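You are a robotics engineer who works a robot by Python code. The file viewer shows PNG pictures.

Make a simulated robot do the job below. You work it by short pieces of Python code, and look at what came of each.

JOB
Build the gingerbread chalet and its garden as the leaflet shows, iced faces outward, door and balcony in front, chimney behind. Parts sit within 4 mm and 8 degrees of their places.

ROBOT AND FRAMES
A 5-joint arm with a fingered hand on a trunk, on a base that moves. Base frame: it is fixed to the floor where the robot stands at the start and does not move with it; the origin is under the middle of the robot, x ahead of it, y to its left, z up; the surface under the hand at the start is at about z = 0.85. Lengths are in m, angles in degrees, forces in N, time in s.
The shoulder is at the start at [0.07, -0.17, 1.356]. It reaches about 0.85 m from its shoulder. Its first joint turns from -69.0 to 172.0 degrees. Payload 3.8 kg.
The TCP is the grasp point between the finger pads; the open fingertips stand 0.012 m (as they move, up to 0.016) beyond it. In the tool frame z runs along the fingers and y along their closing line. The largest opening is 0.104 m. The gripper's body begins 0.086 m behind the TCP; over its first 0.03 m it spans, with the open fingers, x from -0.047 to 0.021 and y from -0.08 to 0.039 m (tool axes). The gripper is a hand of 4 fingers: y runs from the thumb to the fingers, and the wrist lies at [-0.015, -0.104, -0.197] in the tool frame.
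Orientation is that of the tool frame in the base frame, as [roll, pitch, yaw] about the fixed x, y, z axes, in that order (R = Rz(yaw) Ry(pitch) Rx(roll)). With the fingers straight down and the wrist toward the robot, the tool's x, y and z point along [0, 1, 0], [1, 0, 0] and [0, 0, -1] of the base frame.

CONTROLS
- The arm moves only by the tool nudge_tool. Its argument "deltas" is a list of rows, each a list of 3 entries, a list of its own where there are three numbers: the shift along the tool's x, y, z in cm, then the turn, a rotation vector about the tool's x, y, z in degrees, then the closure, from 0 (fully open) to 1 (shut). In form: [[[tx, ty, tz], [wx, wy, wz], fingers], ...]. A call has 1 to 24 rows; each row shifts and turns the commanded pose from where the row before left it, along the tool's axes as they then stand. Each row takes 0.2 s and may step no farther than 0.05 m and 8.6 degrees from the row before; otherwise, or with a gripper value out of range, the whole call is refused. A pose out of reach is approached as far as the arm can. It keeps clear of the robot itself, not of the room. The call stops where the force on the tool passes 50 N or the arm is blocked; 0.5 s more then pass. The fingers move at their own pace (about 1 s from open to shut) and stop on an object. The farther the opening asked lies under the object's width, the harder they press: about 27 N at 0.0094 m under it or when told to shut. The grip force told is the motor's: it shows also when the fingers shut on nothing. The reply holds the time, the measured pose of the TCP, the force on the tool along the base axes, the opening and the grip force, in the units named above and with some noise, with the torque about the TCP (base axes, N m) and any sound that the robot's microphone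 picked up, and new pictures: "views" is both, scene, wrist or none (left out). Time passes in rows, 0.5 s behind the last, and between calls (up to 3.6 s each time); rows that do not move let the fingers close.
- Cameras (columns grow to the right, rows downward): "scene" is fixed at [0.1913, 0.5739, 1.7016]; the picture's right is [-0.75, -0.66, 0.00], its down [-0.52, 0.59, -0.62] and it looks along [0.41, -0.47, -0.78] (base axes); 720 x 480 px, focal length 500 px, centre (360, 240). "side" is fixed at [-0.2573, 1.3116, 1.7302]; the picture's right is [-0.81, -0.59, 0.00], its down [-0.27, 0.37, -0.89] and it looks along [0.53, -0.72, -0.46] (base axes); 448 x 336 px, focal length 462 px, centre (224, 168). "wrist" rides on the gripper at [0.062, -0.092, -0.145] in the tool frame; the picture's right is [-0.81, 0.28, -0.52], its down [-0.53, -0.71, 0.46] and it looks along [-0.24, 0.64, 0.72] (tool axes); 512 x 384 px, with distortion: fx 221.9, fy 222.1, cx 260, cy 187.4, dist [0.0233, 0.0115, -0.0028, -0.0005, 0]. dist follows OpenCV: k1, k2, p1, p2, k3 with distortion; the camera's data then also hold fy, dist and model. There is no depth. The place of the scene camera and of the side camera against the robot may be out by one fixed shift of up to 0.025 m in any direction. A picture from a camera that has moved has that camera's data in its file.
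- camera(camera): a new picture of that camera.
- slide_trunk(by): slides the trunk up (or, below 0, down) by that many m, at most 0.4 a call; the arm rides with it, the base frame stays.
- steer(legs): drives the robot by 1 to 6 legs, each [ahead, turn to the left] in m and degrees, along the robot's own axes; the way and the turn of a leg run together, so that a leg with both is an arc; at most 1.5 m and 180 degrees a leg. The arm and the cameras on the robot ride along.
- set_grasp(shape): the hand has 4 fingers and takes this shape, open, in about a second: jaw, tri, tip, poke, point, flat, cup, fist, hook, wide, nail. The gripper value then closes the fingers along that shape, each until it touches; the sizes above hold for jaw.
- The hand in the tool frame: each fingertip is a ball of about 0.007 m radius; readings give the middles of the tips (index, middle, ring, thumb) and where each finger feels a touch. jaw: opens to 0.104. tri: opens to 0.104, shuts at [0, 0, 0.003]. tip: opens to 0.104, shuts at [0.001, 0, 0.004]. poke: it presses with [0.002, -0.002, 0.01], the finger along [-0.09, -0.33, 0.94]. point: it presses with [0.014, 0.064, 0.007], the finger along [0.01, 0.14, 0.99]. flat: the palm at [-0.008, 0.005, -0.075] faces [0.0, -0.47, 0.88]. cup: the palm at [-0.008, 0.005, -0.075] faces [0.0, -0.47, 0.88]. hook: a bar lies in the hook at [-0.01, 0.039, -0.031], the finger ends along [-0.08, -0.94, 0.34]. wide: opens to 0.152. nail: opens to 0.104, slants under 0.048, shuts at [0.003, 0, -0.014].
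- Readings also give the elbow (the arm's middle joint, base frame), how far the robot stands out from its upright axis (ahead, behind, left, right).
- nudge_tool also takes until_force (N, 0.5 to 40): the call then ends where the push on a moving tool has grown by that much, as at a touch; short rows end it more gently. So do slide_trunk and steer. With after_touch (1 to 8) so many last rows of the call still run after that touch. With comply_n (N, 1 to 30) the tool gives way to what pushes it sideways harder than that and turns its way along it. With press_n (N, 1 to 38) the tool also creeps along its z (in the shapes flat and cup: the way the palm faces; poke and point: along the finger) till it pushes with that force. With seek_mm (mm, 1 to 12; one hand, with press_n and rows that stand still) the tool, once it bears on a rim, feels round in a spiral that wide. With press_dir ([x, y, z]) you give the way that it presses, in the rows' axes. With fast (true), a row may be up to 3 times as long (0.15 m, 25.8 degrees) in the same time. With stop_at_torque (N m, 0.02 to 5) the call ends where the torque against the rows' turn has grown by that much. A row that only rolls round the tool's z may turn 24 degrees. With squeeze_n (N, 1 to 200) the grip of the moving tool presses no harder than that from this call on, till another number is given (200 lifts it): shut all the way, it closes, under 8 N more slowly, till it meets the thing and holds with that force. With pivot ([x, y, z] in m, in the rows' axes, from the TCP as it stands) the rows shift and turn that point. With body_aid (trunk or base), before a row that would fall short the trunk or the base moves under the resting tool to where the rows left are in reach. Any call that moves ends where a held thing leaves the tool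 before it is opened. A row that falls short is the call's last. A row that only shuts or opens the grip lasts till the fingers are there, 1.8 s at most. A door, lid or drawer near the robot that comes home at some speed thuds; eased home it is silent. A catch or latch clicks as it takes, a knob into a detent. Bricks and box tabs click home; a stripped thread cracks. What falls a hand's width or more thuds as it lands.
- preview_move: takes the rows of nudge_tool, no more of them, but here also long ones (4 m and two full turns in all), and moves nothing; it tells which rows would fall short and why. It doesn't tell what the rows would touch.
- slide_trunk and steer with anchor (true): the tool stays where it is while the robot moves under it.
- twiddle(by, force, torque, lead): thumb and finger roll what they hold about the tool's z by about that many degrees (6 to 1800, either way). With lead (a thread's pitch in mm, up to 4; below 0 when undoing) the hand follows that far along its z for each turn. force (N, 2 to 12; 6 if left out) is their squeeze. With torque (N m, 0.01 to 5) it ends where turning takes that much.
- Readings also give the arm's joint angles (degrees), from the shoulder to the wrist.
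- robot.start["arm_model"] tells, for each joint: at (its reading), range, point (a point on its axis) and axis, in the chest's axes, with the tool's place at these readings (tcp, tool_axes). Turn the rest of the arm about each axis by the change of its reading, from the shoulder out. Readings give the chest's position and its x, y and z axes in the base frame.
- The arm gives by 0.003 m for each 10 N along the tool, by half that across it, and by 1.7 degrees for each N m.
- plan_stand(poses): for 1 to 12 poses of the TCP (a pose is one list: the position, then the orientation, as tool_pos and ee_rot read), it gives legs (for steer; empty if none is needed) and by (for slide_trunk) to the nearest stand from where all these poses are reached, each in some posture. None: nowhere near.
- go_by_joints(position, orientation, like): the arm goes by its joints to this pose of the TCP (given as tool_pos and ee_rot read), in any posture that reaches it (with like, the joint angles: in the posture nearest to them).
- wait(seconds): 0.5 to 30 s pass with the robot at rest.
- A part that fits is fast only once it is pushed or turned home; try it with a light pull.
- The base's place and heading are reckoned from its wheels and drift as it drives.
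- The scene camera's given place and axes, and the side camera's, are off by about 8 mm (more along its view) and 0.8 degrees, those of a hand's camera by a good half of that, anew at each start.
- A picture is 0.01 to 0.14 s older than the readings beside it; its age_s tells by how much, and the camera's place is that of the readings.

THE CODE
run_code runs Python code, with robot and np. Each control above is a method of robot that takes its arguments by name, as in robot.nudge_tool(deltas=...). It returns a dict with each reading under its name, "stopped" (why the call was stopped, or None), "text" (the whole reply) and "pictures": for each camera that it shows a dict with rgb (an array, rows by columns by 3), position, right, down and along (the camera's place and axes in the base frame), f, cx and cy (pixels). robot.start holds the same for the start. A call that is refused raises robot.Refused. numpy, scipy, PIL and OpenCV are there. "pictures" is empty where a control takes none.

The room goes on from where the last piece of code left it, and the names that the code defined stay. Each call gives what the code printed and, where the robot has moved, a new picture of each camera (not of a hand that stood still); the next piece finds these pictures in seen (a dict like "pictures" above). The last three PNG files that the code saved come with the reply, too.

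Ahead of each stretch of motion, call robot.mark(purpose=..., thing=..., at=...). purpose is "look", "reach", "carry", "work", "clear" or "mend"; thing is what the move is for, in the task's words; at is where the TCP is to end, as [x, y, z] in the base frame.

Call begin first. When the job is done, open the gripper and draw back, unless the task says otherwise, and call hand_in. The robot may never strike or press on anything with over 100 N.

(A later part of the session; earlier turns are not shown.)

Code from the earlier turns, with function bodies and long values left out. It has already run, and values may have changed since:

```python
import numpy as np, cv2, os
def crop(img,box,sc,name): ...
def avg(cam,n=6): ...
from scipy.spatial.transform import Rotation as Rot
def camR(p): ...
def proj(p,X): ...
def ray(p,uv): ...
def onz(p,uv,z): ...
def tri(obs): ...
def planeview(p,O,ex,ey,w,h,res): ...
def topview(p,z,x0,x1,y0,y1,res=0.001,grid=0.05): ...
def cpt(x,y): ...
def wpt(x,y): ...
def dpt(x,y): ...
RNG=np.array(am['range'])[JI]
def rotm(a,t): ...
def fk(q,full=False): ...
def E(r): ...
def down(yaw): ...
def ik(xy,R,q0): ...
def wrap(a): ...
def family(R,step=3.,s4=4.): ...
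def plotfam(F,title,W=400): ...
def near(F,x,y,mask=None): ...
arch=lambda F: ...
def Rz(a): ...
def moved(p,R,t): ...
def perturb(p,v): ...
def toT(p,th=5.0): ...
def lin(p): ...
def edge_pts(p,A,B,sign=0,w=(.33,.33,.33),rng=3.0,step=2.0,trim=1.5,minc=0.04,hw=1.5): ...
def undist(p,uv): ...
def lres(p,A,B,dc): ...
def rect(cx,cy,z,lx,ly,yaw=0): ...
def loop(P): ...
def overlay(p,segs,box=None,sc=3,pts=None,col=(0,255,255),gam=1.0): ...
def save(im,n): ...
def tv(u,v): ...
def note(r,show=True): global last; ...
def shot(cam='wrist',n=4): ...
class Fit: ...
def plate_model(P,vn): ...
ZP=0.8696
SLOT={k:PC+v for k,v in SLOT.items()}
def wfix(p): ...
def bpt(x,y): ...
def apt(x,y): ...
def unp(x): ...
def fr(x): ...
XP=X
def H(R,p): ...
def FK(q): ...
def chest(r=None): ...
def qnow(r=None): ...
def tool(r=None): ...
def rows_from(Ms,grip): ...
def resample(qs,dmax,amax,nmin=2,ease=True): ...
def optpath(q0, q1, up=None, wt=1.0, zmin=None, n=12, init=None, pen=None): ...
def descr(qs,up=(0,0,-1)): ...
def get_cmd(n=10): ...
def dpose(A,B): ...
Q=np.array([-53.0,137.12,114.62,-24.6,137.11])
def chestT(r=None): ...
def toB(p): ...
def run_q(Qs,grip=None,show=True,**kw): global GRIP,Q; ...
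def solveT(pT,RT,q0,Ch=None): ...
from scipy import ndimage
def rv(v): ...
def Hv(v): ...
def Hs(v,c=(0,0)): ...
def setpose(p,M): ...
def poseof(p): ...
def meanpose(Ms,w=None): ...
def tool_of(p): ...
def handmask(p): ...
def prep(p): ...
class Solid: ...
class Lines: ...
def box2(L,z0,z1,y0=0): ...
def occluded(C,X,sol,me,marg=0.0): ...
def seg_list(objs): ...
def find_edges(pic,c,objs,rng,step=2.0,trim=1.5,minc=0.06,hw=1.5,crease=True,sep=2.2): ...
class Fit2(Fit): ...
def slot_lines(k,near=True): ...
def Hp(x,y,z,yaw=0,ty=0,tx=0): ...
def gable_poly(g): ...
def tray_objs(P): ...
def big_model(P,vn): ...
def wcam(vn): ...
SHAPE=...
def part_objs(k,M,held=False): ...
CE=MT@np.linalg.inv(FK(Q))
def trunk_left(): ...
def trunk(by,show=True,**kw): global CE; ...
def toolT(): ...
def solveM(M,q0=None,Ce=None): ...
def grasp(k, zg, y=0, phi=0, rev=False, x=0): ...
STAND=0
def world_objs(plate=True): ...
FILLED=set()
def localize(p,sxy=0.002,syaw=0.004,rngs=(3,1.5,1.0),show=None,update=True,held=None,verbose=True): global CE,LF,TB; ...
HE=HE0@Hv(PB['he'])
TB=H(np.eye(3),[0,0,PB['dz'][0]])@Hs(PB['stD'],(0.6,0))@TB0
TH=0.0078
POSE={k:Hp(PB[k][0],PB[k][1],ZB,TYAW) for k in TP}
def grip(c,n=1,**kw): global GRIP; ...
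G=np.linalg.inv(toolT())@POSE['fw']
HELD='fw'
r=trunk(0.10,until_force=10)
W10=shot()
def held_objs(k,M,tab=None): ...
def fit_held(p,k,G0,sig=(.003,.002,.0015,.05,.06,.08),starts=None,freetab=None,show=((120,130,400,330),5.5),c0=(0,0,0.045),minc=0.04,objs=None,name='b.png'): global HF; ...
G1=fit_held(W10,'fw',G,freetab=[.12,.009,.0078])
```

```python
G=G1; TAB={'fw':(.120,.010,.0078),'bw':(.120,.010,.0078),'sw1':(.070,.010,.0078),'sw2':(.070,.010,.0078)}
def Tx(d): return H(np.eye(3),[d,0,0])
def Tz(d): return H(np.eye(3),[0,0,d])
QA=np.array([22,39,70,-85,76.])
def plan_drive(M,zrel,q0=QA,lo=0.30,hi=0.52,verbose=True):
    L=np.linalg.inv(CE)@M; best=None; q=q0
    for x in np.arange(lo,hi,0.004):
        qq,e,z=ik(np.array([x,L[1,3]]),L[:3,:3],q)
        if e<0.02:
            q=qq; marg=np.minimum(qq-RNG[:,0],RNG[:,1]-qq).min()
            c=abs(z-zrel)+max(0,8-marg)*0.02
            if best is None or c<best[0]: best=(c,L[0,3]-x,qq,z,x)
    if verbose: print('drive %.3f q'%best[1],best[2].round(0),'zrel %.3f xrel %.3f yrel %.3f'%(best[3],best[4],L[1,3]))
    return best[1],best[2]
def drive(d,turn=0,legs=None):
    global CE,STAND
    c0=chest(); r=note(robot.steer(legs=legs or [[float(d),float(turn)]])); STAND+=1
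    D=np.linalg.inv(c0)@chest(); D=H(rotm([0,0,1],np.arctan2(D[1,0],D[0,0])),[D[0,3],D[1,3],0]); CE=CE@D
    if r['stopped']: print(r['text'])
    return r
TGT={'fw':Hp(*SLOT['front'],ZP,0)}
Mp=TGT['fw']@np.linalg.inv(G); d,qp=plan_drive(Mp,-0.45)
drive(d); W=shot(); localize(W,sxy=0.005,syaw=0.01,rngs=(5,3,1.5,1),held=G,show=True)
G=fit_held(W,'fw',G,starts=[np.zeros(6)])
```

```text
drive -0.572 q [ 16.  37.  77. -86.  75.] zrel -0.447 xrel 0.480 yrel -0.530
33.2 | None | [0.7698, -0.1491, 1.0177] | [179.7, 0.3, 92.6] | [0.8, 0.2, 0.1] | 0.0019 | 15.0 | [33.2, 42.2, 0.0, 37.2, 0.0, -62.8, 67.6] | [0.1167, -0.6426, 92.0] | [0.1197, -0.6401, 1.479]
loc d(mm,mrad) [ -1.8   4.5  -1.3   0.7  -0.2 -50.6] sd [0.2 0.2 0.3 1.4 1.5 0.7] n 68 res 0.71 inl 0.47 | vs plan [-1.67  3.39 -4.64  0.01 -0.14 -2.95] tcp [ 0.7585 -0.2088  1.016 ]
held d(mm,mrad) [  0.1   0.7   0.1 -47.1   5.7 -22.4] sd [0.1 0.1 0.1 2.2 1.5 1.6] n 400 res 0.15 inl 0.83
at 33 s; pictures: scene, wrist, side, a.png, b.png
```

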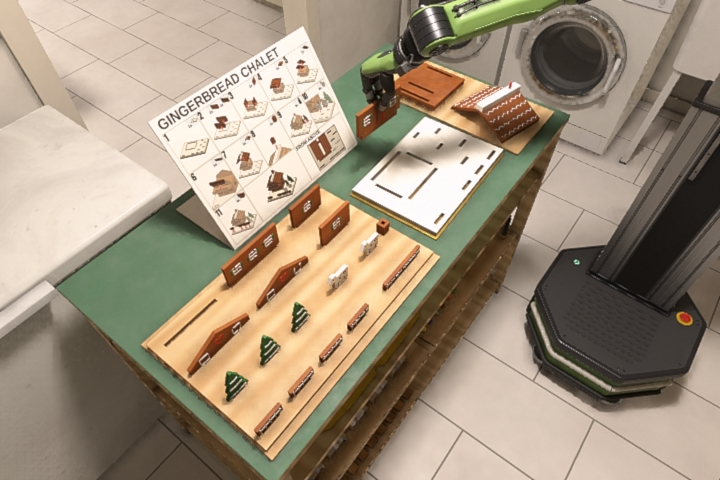

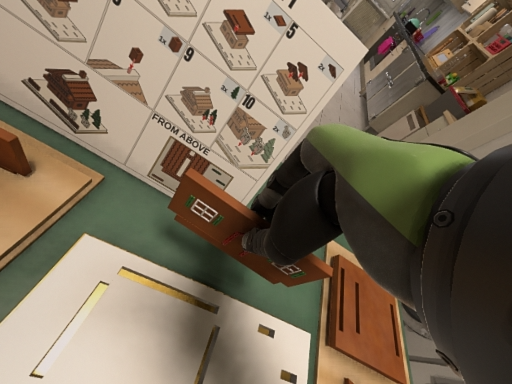

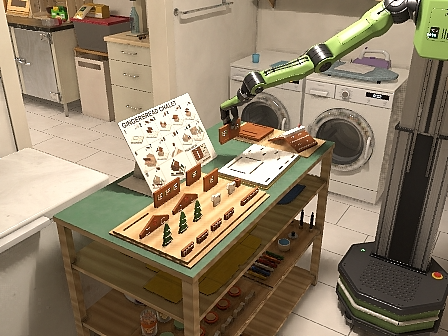

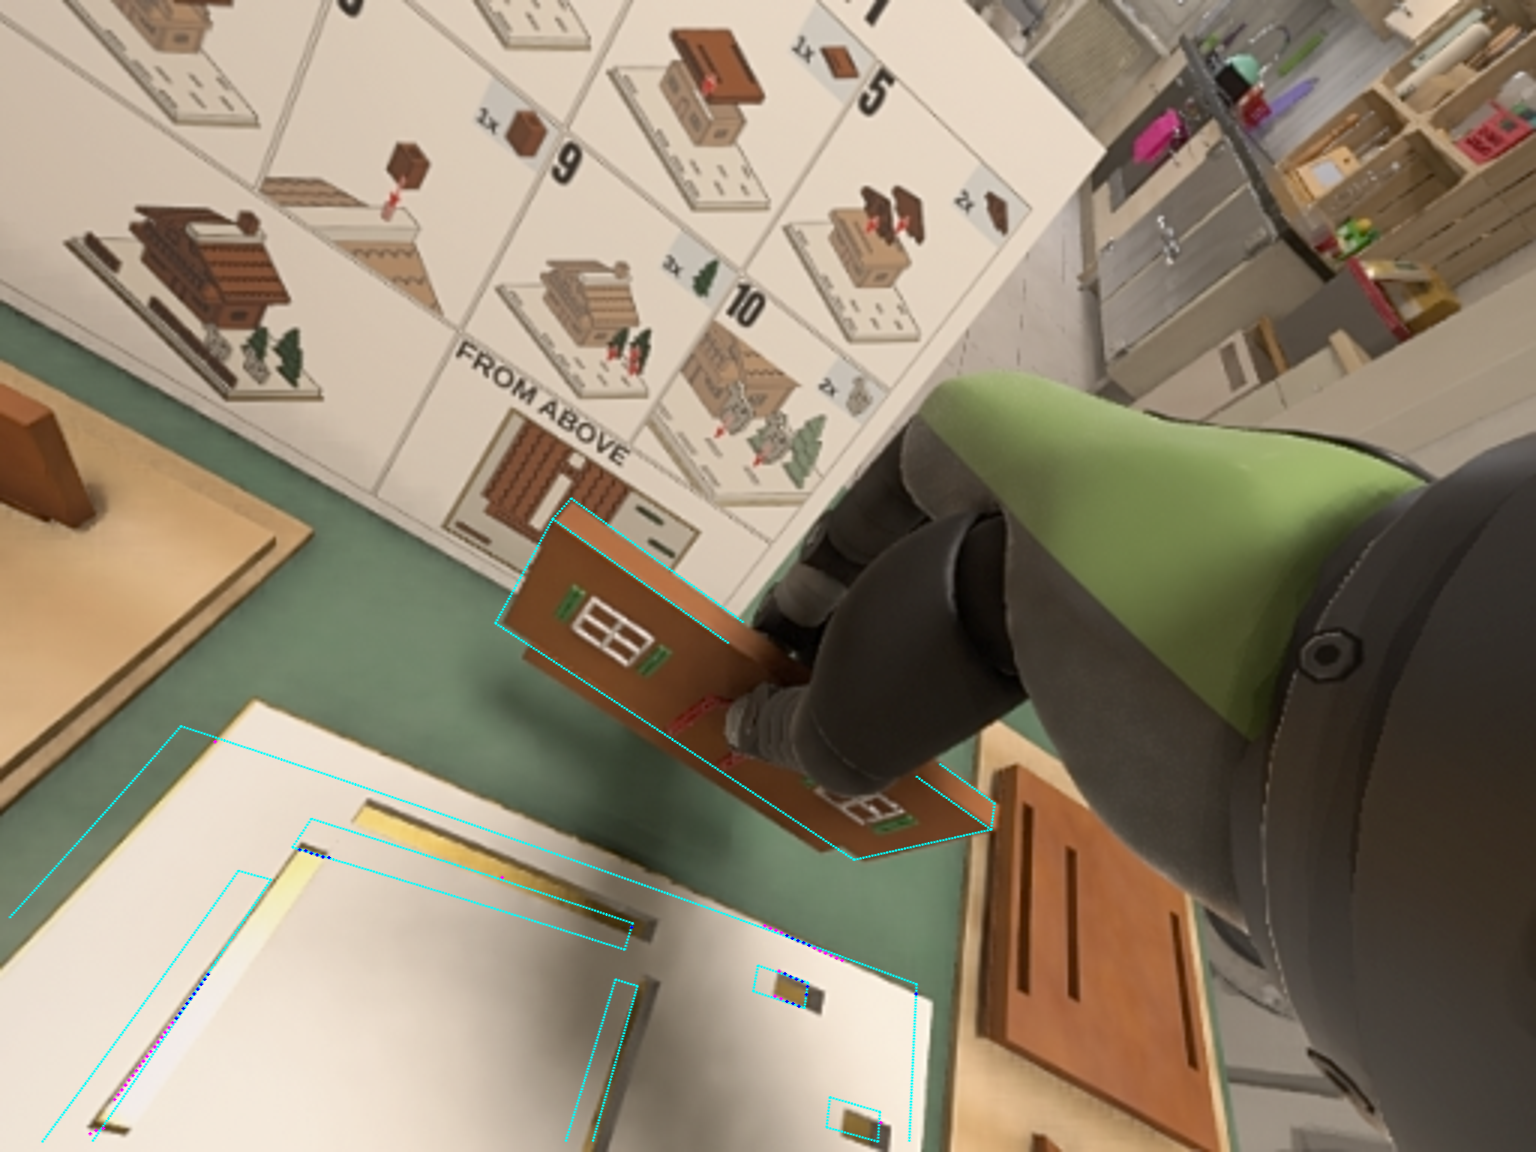

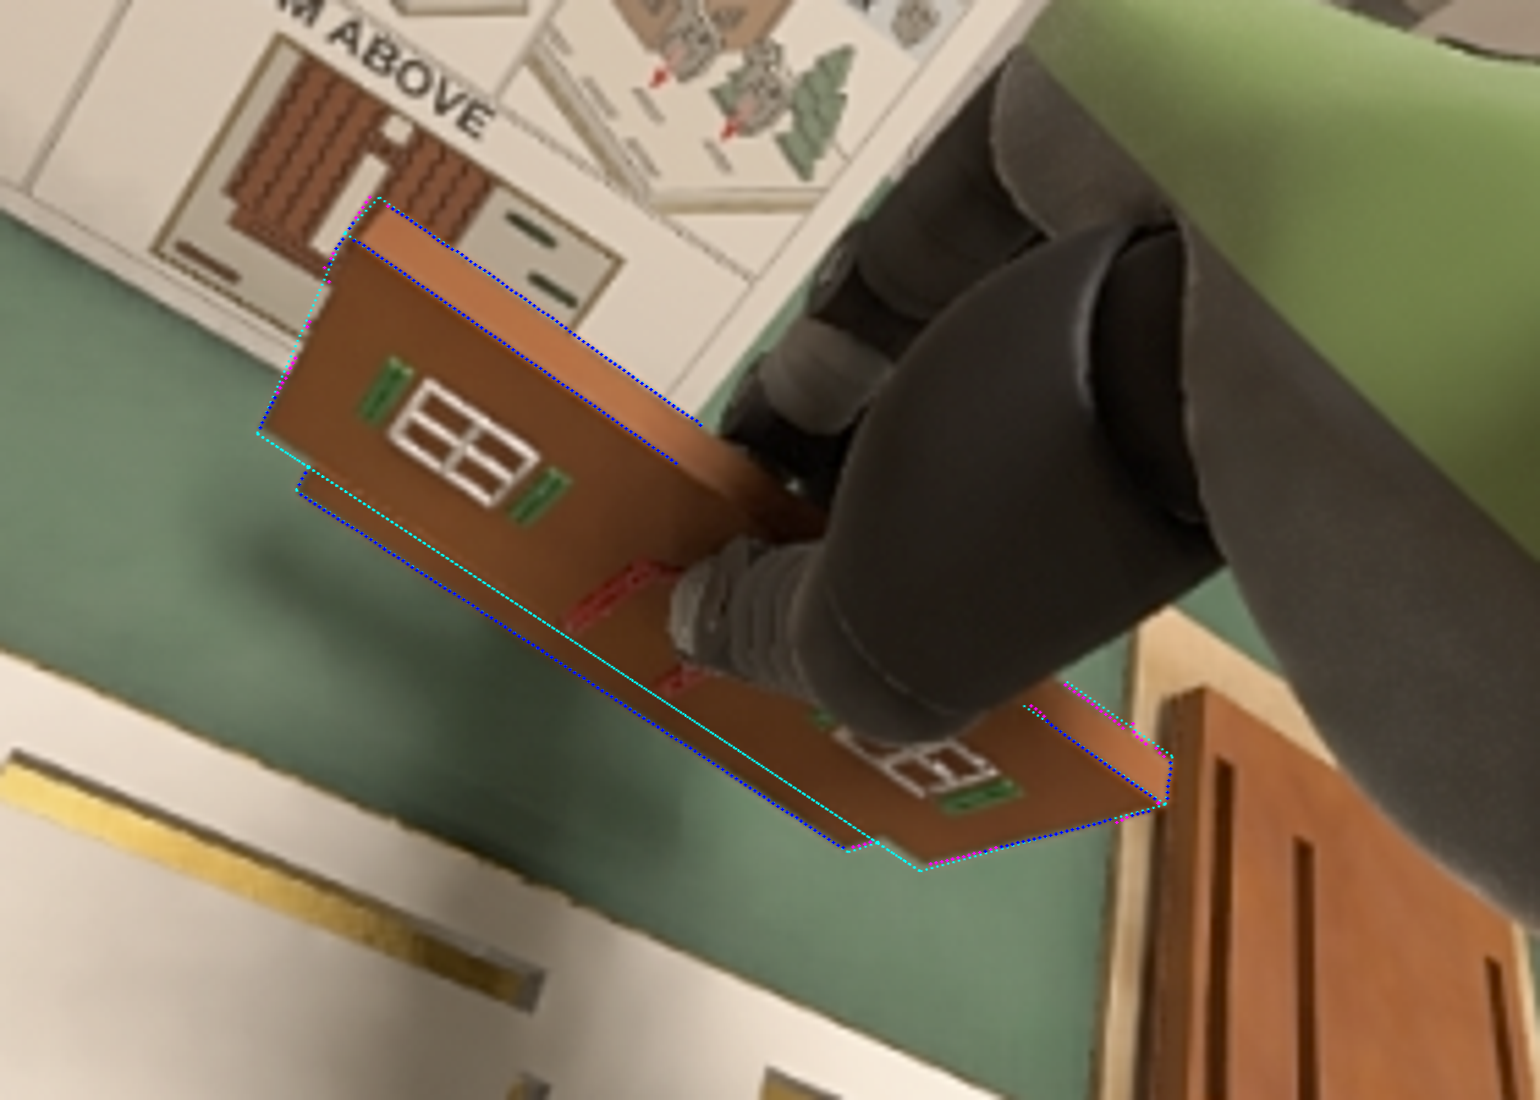

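```python
d_=LF.P['d']; TB=np.linalg.inv(Hs([d_[0],d_[1],d_[5]],(W['MT'][:3,3]-d_[:3])[:2]))@TB
G=G1
def model_pts(pic,c,objs,sp=0.003):
    prep(pic); C=c['position']; sol=[(o,o.planes()) for o in objs if isinstance(o,Solid)]; out=[]
    for o in objs:
        if not o.use: continue
        if isinstance(o,Solid): N,D=o.planes(); nf=((N@C-D)>0)[o.faces()].sum(1)
        else: nf=np.ones(len(o.Ed))
        for e,(i,j) in enumerate(o.Ed):
            if nf[e]!=1: continue
            A,B=o.V[i],o.V[j]; L=np.linalg.norm(B-A); n=max(1,int(L/sp)); X=A+((np.arange(n)+.5)/n)[:,None]*(B-A)
            cc=(X-C)@camR(c).T; ok=(cc[:,2]>0.04)&(np.abs(cc[:,0])<1.2*cc[:,2])&(np.abs(cc[:,1])<.95*cc[:,2])&(cc[:,2]<0.55)
            X=X[ok]
            if len(X): X=X[~occluded(C,X,sol,o,-1e-4)]; out.append(np.c_[X,np.tile((B-A)/L,(len(X),1))])
    return np.vstack(out)
def gradimg(p,sig=1.2,extra=None):
    prep(p); im=np.log(p['rgb'].astype(np.float32)+25); gx=np.stack([ndimage.gaussian_filter(im[...,i],sig,order=(0,1)) for i in range(3)],2); gy=np.stack([ndimage.gaussian_filter(im[...,i],sig,order=(1,0)) for i in range(3)],2)
    T_=np.stack([(gx*gx).sum(2),(gx*gy).sum(2),(gy*gy).sum(2)],2); T_[p['_mask']]=0
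    if extra is not None: T_[extra]=0
    return T_
def escore(T_,c,X,Dn):
    P=proj(c,X); d=proj(c,X+1e-4*Dn)-P; d/=np.linalg.norm(d,axis=1,keepdims=True)+1e-12; H_,W_=T_.shape[:2]
    ok=(P[:,0]>1)&(P[:,0]<W_-1)&(P[:,1]>1)&(P[:,1]<H_-1); t=T_[np.clip(P[:,1].astype(int),0,H_-1),np.clip(P[:,0].astype(int),0,W_-1)]
    a=t[:,0]*d[:,1]**2-2*t[:,1]*d[:,0]*d[:,1]+t[:,2]*d[:,0]**2; b=t[:,0]+t[:,2]-a
    return ok*np.clip(a-8*b,0,None)/(a+0.05**2)
def hull_mask(p,c,objs):
    m=np.zeros(p['rgb'].shape[:2],np.uint8)
    for o in objs:
        if isinstance(o,Solid): cv2.fillConvexPoly(m,cv2.convexHull(proj(c,o.V).astype(np.int32)),1)
    return ndimage.binary_dilation(m>0,iterations=4)
def coarse(p,M0,objs,held=None,R=0.03,Y=0.03):
    c=setpose(p,M0@HE); S=model_pts(p,c,objs,0.004); ex=hull_mask(p,c,held_any(M0@held)) if held is not None else None
    T_=gradimg(p,1.5,ex); g=np.arange(-R,R+1e-6,0.0015); dx,dy=[a.ravel() for a in np.meshgrid(g,g)]; res=[]
    for yw in np.arange(-Y,Y+1e-6,0.0075):
        Mi=Hs([0,0,-yw],M0[:2,3]); X=S[:,:3]@Mi[:3,:3].T+Mi[:3,3]; Dn=S[:,3:]@Mi[:3,:3].T
        XX=X[None]-np.c_[dx,dy,0*dx][:,None]; sc=escore(T_,c,XX.reshape(-1,3),np.tile(Dn,(len(dx),1))).reshape(len(dx),-1).sum(1)
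        j=sc.argmax(); res.append((sc[j],dx[j],dy[j],yw))
    b=max(res); print('coarse',np.round(b,4),'of',len(S)); return np.array([b[1],b[2],0,0,0,b[3]])
def held_any(M): return HOBJ[HELD](M) if HELD in HOBJ else held_objs(HELD,M)
HOBJ={}
def localize(p,moved=False,show=None,update=True,verbose=True,name='a.png',R=0.03):
    global TB,CE,LF
    p['tool']=tool_of(p); M0=TB@p['tool']; c=M0[:3,3]; objs=world_objs(); held=G if HELD else None
    def Mt(P): v=P['d']; return H(rv(v[3:])@M0[:3,:3],c+v[:3])
    sxy,syaw=(0.02,0.02) if moved else (0.002,0.003)
    def model(P,vn):
        if held is None: return objs
        hs=held_any(Mt(P)@held)
        for s_ in hs: s_.use=False
        return objs+hs
    LF=Fit2({'d':(np.zeros(6),[sxy,sxy,1e-3,2e-3,2e-3,syaw])},model,{'W':(p,lambda P:setpose(p,Mt(P)@HE),0.2)})
    if moved: LF.P['d']=coarse(p,M0,objs,held,R)
    for g in (2.5,1.5,1.0): LF.run((g,),crease=g<2)
    M=Mt(LF.P); r=LF.vres(LF.P,'W'); inl=np.mean(np.abs(r)<.4)
    if verbose: print('loc d',(LF.P['d']*1000).round(1),'sd',(LF.sd['d']*1000).round(1),'n',len(r),'res %.2f'%(np.median(np.abs(r))*1.48),'inl %.2f'%inl,'| vs plan',dpose(toolT(),M),'tcp',M[:3,3].round(4))
    if show: save(LF.show('W',*((None,2.5) if show is True else show)),name)
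    assert inl>0.6 and len(r)>80,'poor localization'
    if update:
        p['MT']=M; p['stand']=STAND; p['map']=(dict(POSE),HELD,set(FILLED))
        d=LF.P['d']; TB=Hs([d[0],d[1],d[5]],c[:2])@TB; CE=M@np.linalg.inv(FK(Q))
    return M
W11=W; localize(W11,True,show=True)
c=setpose(W11,W11['MT']@HE); O=XP['leafTL']; ex=XP['leafTR']-O; ex/=np.linalg.norm(ex); ey=XP['leafBL']-O; ey/=np.linalg.norm(ey)
save(planeview(c,O+ex*0.10+ey*0.02,ex,ey,0.33,0.29,0.00022),'c.png')
```

```text
coarse [222.43   -0.009   0.018   0.015] of 302
loc d [-9.2 17.8  0.8  1.8  0.1 10.8] sd [0.2 0.1 0.1 0.6 1.2 0.2] n 486 res 0.20 inl 0.95 | vs plan [-7.4  13.28  2.16  0.06  0.02  3.52] tcp [ 0.7511 -0.1955  1.0182]
at 33 s; pictures: a.png, c.png
```

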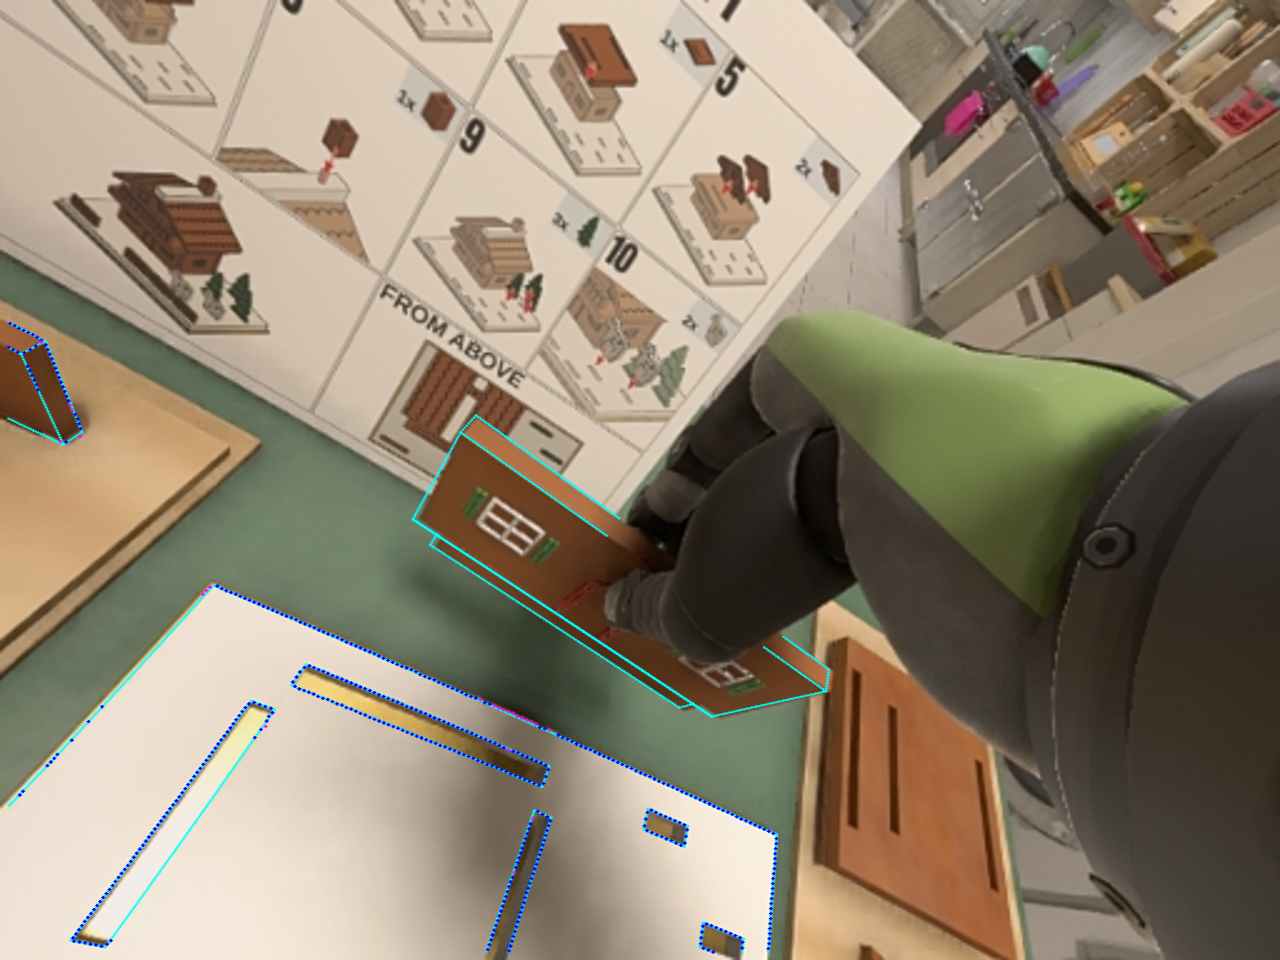

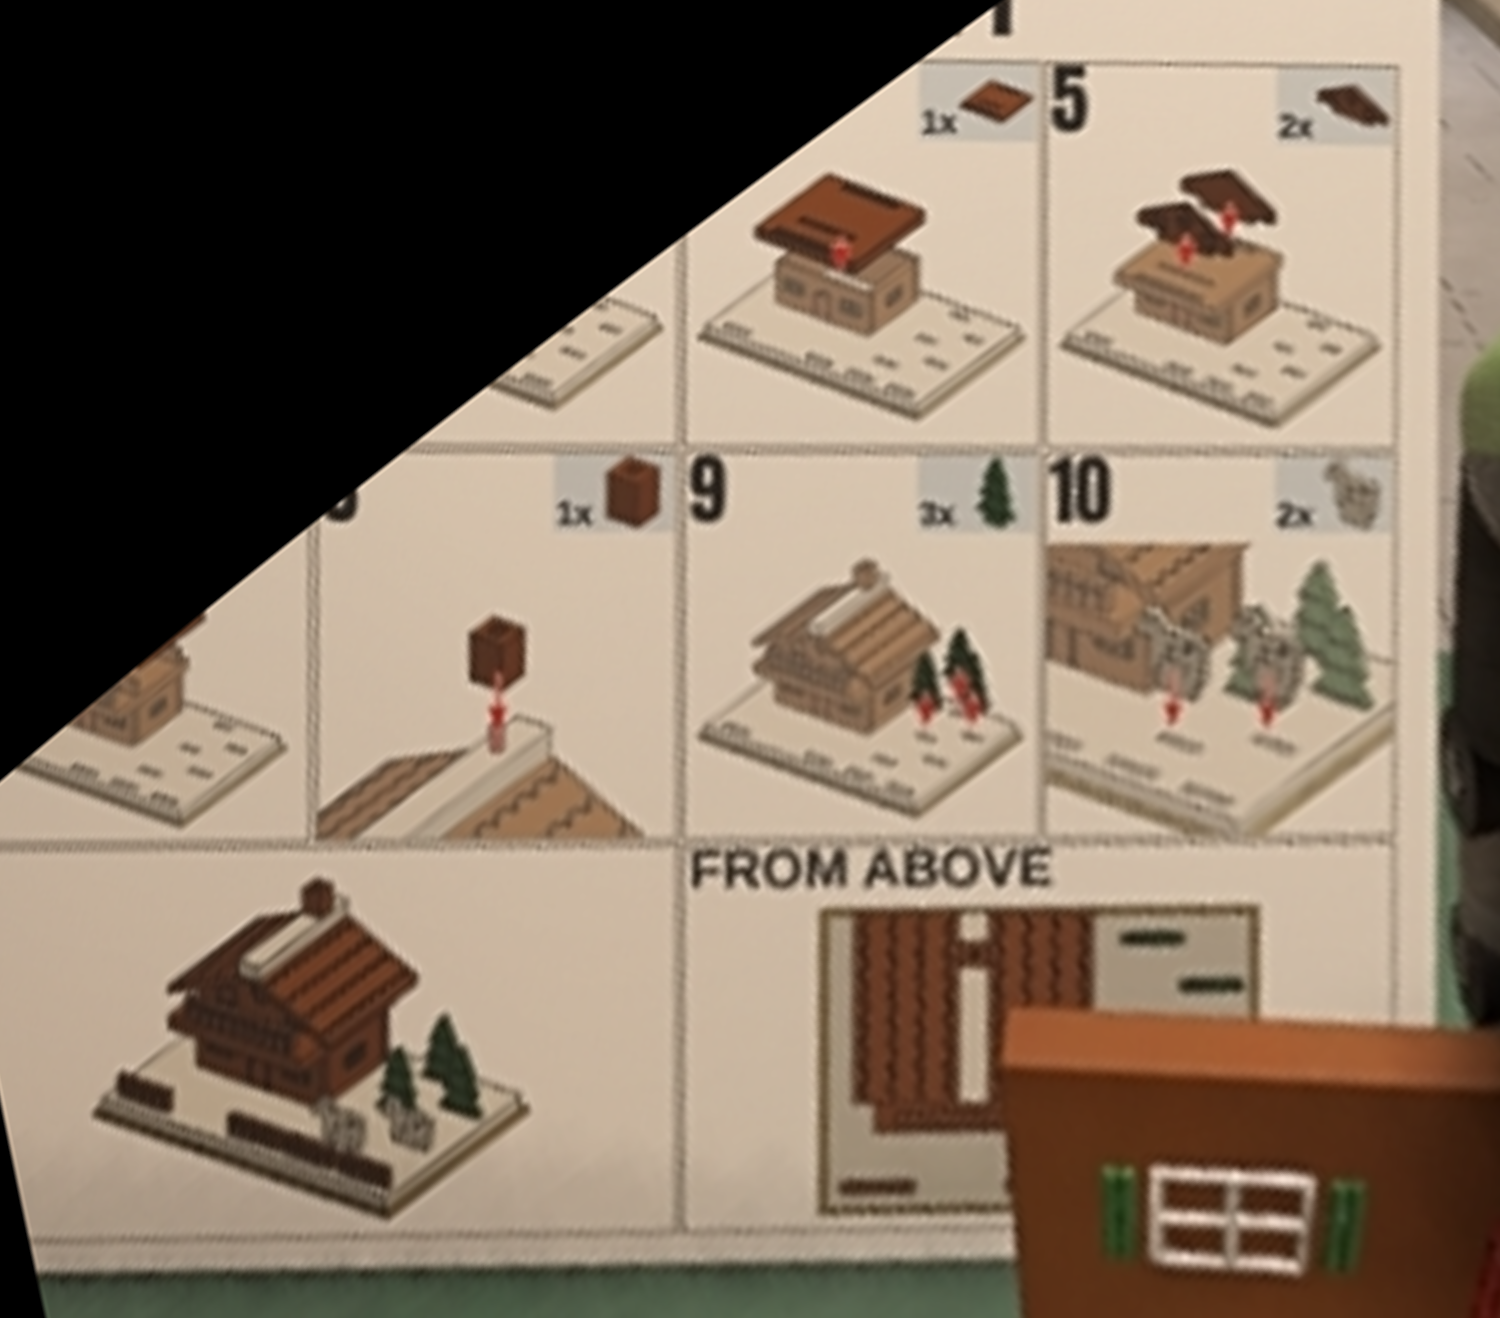

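```python
small=[(dx,dy,0,0,0,yw) for dx,dy in((0,0),(.001,0),(-.001,0),(0,.001),(0,-.001)) for yw in(-.01,0,.01)]
G=fit_held(W11,'fw',G1,sig=(.002,.002,.001,.01,.02,.02),starts=small,name='c.png')
def go_over(M,q0=None,dmax=0.025,amax=4,grip=None):
    q,dz=solveM(M,q0); print('target q',q.round(1),'dz %.4f'%dz)
    up=M[:3,:3].T@[0,0,1]
    qs=optpath(Q,q,up=up,wt=1.0,zmin=min(fk(Q)[0][2],fk(q)[0][2])-0.003,n=6) if np.abs(q-Q).max()>8 else [Q,q]
    run_q(resample(qs,dmax,amax),grip); return dz
Mp=TGT['fw']@np.linalg.inv(G)
dz=go_over(Mp)
trunk(dz+0.010+0.007)
W=shot(); localize(W,show=True); Gp=G; G=fit_held(W,'fw',G,sig=(.002,.002,.001,.01,.02,.02),starts=small)
def err(k=None,verbose=True):
    k=k or HELD; D=np.linalg.inv(TGT[k])@toolT()@G; tb=(D@np.array([0,0,-TAB[k][1],1]))[:3]; r=np.degrees(Rot.from_matrix(D[:3,:3]).as_rotvec())
    if verbose: print('tab bottom vs slot mm (across,along,up)',(tb*1000).round(2),'rot deg',r.round(2))
    return tb,r
err()
```

```text
held d(mm,mrad) [  0.1  -0.9  -0.  -17.    5.6  -5.7] sd [0.1 0.  0.1 1.6 1.4 1.2] n 411 res 0.13 inl 0.93 
target q [ 14.7  36.8  77.  -83.4  75.9] dz -0.1065
35.4 | None | [0.6321, -0.1441, 1.0255] | [179.9, -1.1, 99.4] | [-0.1, -0.8, -1.2] | 0.0017 | 15.3 | [14.7, 36.9, 0.0, 77.3, 0.0, -83.6, 75.8] | [0.1167, -0.6426, 92.0] | [0.1189, -0.6422, 1.4798]
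  joints-cmd [ 0.04  0.05  0.27 -0.25 -0.12]
37.1 | None | [0.6323, -0.1448, 0.9369] | [179.9, -1.1, 99.4] | [0.1, 0.3, 0.1] | 0.0016 | 14.3 | [14.9, 36.8, 0.0, 76.8, 0.0, -83.3, 75.7] | [0.1167, -0.6426, 92.0] | [0.1191, -0.6428, 1.3909]
loc d [ 0.5  0.5  0.8  0.2  0.7 -0.9] sd [0.  0.  0.  0.2 0.5 0.1] n 755 res 0.16 inl 0.92 | vs plan [0.51 0.16 1.65 0.16 0.11 0.09] tcp [ 0.6146 -0.1799  0.9374]
held d(mm,mrad) [ 0.2  0.2  0.  -0.3  7.2 -1.1] sd [0.1 0.  0.1 2.1 1.7 1.4] n 374 res 0.21 inl 0.87 
tab bottom vs slot mm (across,along,up) [0.18 0.51 8.66] rot deg [0.14 0.52 0.03]
at 37 s; pictures: scene, wrist, side, c.png, a.png, b.png
```

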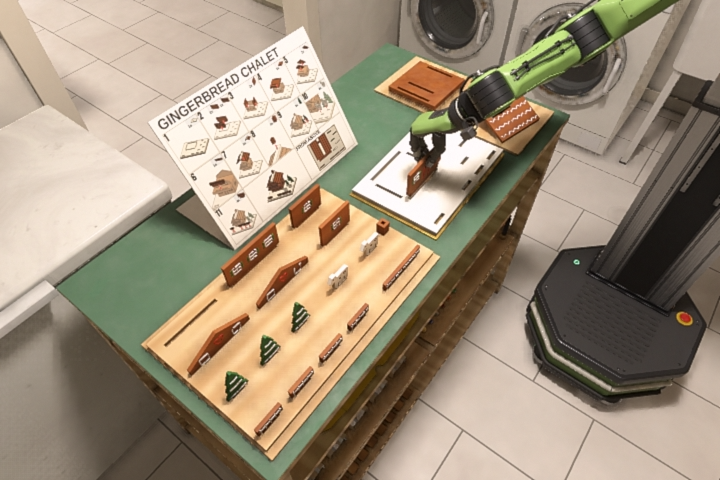

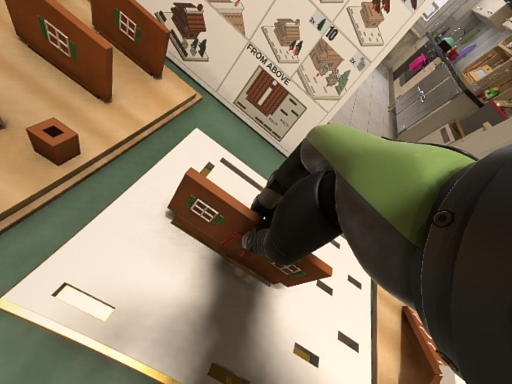

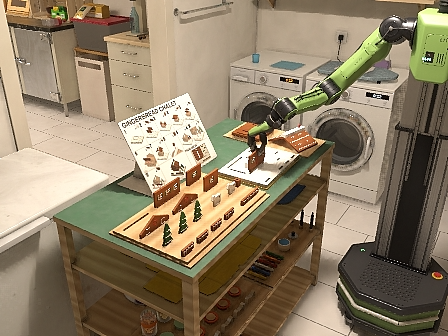

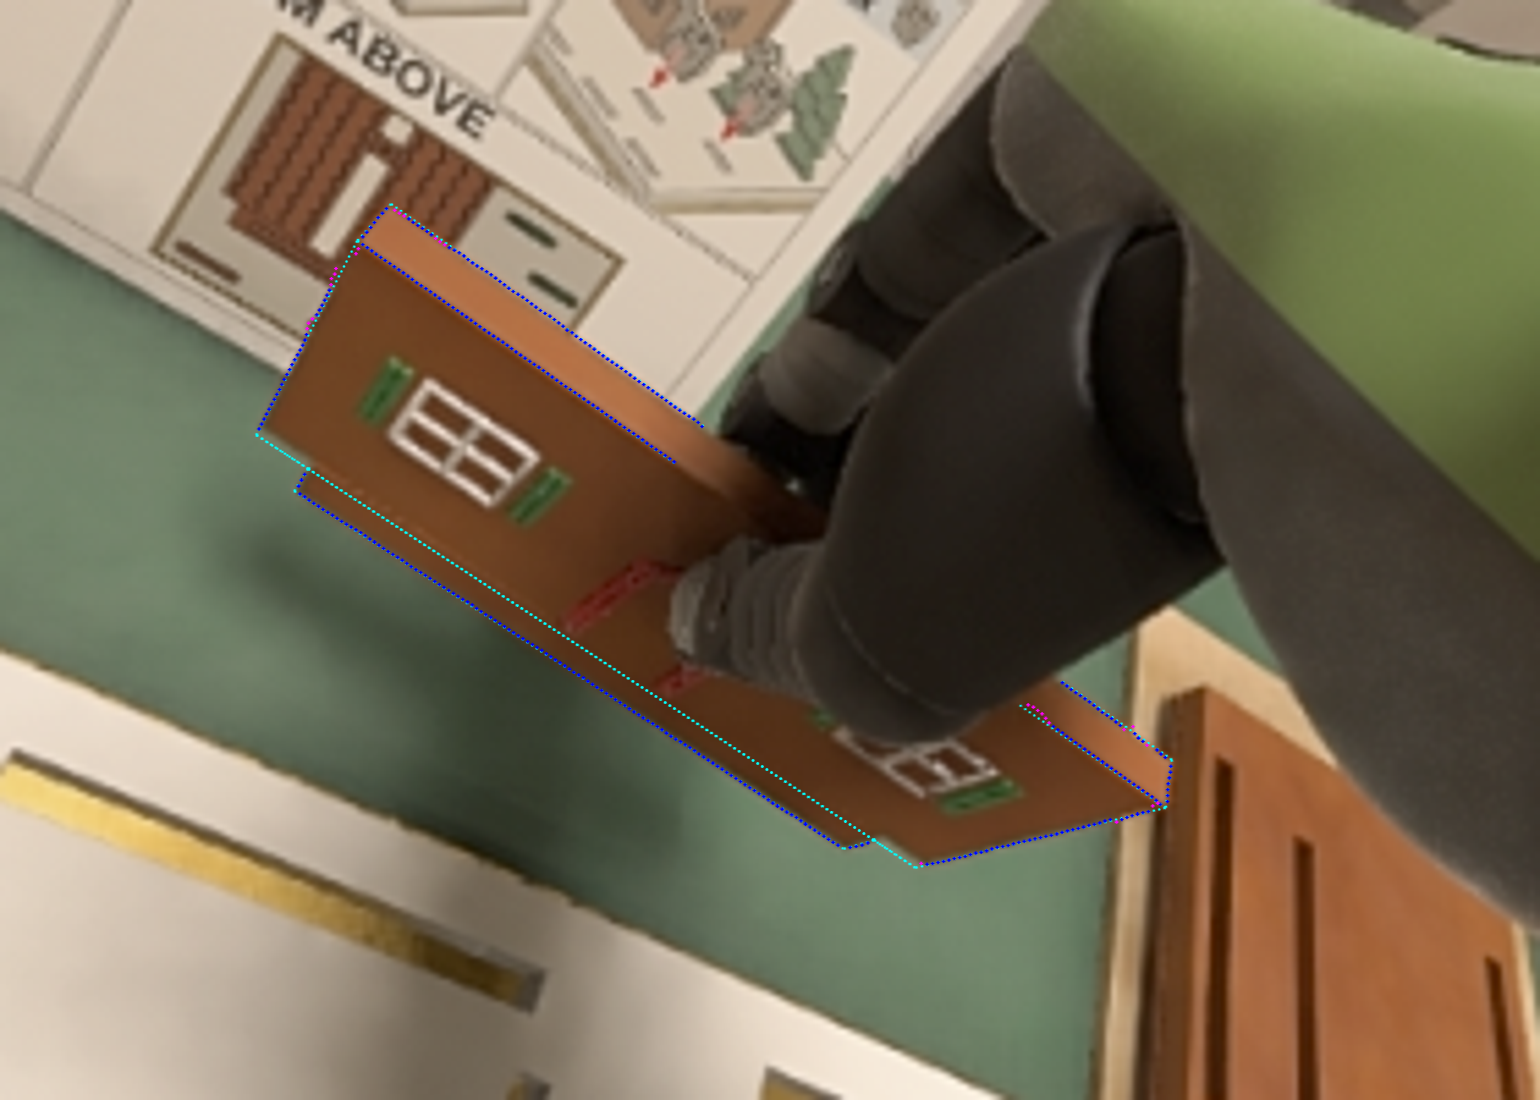

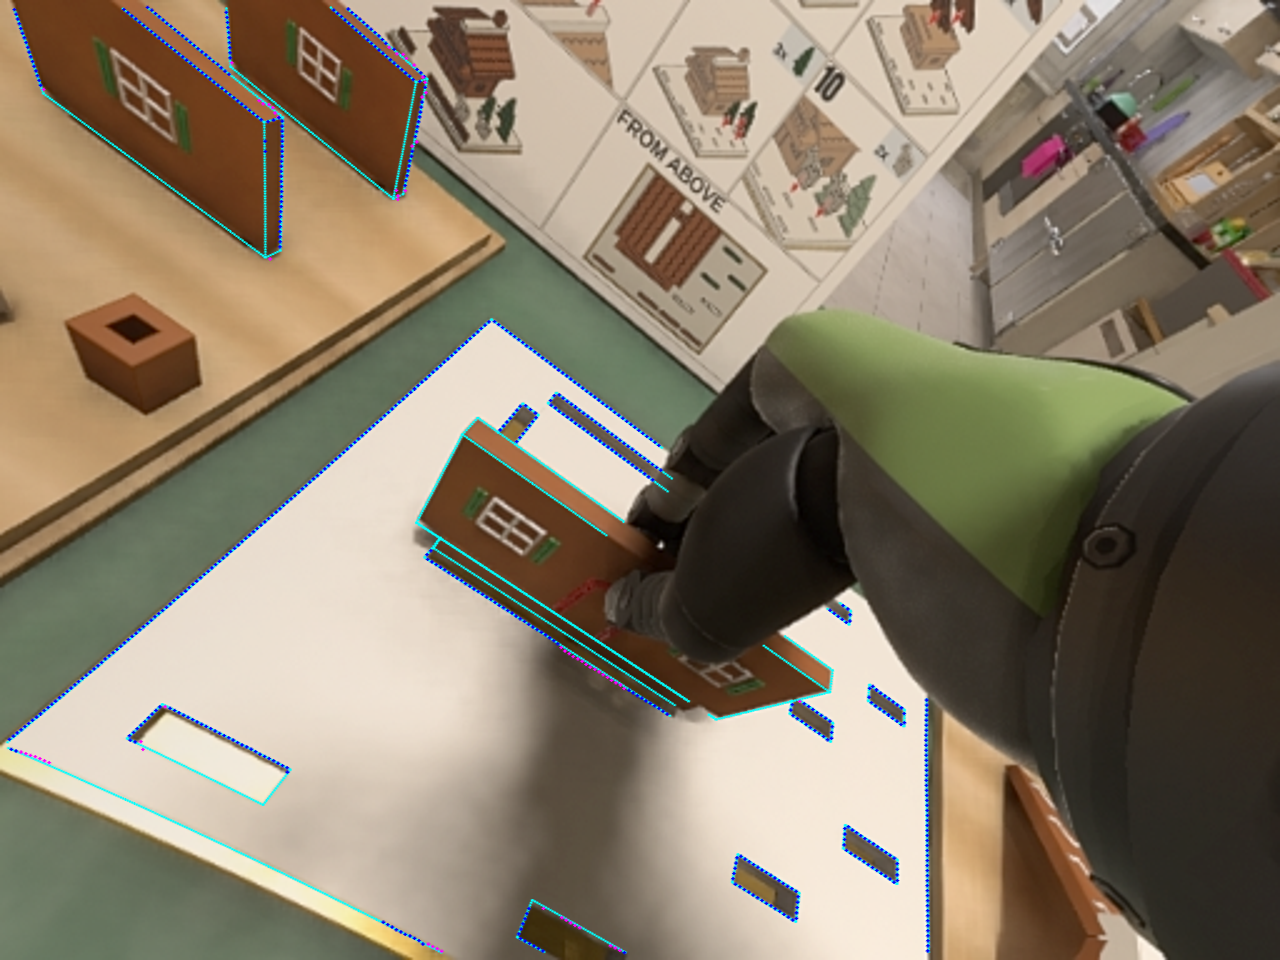

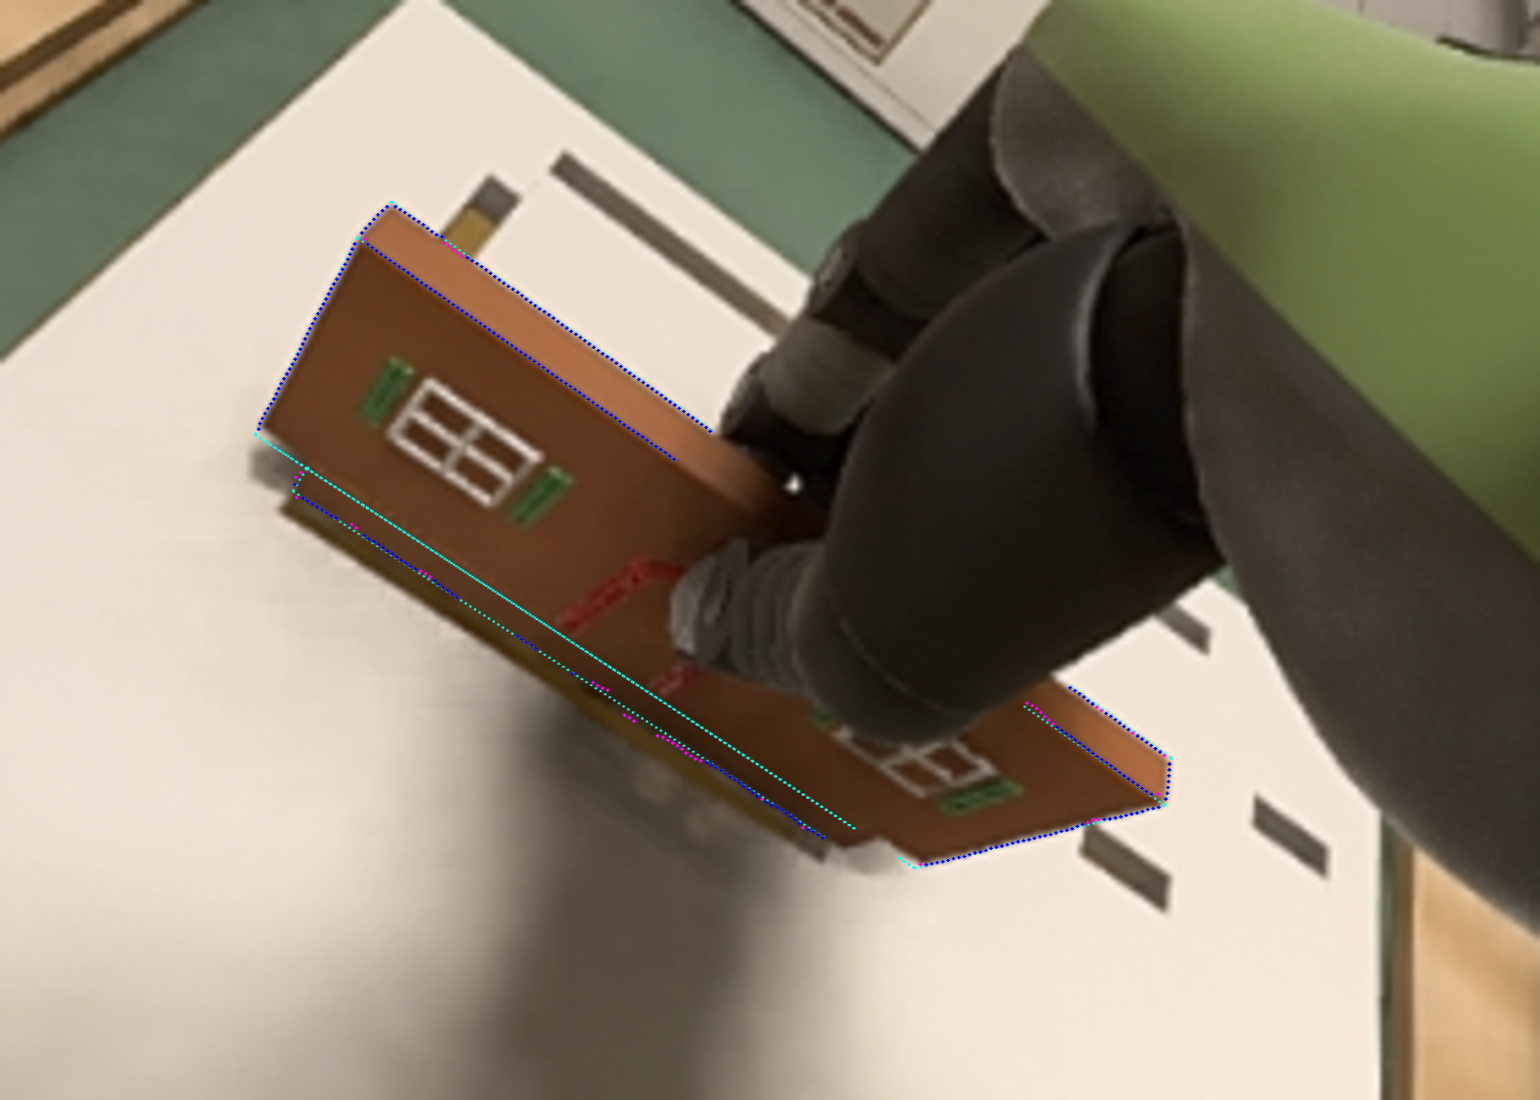

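```python
r=trunk(-0.0200,until_force=5); print(r['ft_force'],r['moment'])
W=shot(); localize(W); G=fit_held(W,'fw',G,sig=(.002,.002,.001,.01,.02,.02),starts=small,show=((120,130,400,330),3.5)); err()
```

```text
38.9 | None | [0.6339, -0.1449, 0.9173] | [179.9, -1.1, 99.4] | [0.0, 0.6, -1.0] | 0.0016 | 14.9 | [14.9, 36.9, 0.0, 77.0, 0.0, -83.6, 75.7] | [0.1167, -0.6426, 92.0] | [0.1195, -0.6417, 1.3707]
[0.0, 0.6, -1.0] [0.0, -0.03, -0.06]
loc d [-0.6  0.1  0.1 -0.1  0.4  1.1] sd [0.  0.  0.  0.2 0.5 0.2] n 602 res 0.14 inl 0.96 | vs plan [ 0.42  0.06 -0.4  -0.06 -0.02 -0.03] tcp [ 0.6151 -0.1799  0.917 ]
held d(mm,mrad) [ 0.  -0.  -0.  -2.9  5.1 -0.3] sd [0.1 0.  0.1 2.1 1.8 1.5] n 306 res 0.15 inl 0.89 
tab bottom vs slot mm (across,along,up) [  0.39   0.35 -11.78] rot deg [-0.09  0.8  -0.02]
at 39 s; pictures: scene, wrist, side, b.png
```

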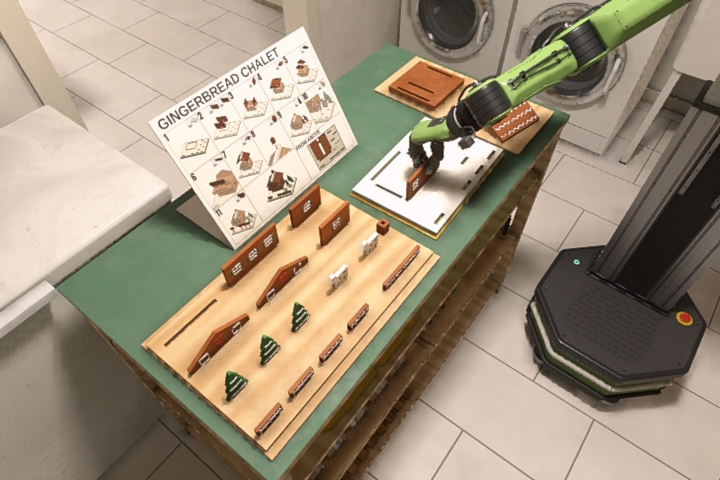

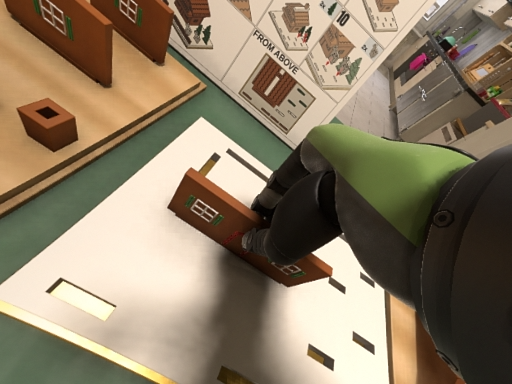

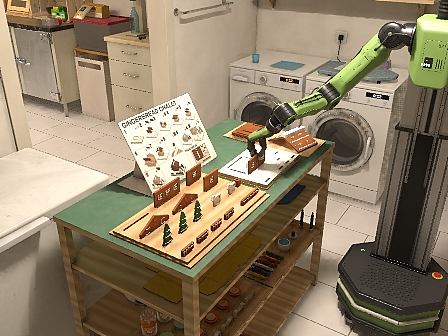

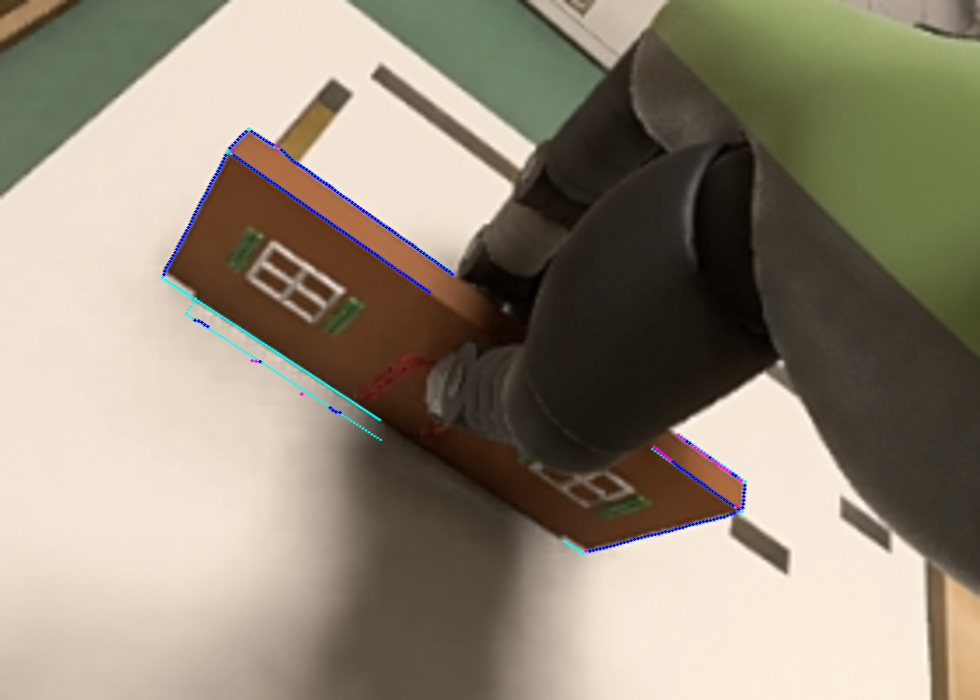

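```python
r=trunk(-0.003,until_force=3); print(r['ft_force'],r['moment'])
W=shot(); localize(W); G=fit_held(W,'fw',G,sig=(.002,.002,.001,.01,.02,.02),starts=small[:3],show=None); err()
```

```text
39.9 | the force on the tool changed by as much as was asked; the commanded pose is now the measured one | [0.6342, -0.1447, 0.9171] | [179.9, -1.0, 99.5] | [-0.2, 0.3, 0.8] | 0.0016 | 14.5 | [15.0, 37.0, 0.0, 77.3, 0.0, -84.0, 75.6] | [0.1167, -0.6426, 92.0] | [0.1192, -0.6421, 1.3676]
  stopped: the force on the tool changed by as much as was asked; the commanded pose is now the measured one moved 0.0
[-0.2, 0.3, 0.8] [0.0, 0.02, 0.02]
loc d [ 0.3  0.1  0.2 -0.  -0.  -1. ] sd [0.  0.  0.  0.2 0.5 0.2] n 597 res 0.14 inl 0.95 | vs plan [ 0.37  0.21 -0.27 -0.06 -0.09 -0.03] tcp [ 0.6154 -0.1797  0.9167]
held d(mm,mrad) [-0.  -0.   0.2 -0.4  6.3 -0.4] sd [0.1 0.  0.1 2.1 2.  1.5] n 304 res 0.15 inl 0.88 
tab bottom vs slot mm (across,along,up) [  0.5    0.43 -11.9 ] rot deg [-0.17  1.06 -0.07]
at 40 s; pictures: scene, wrist, side
```

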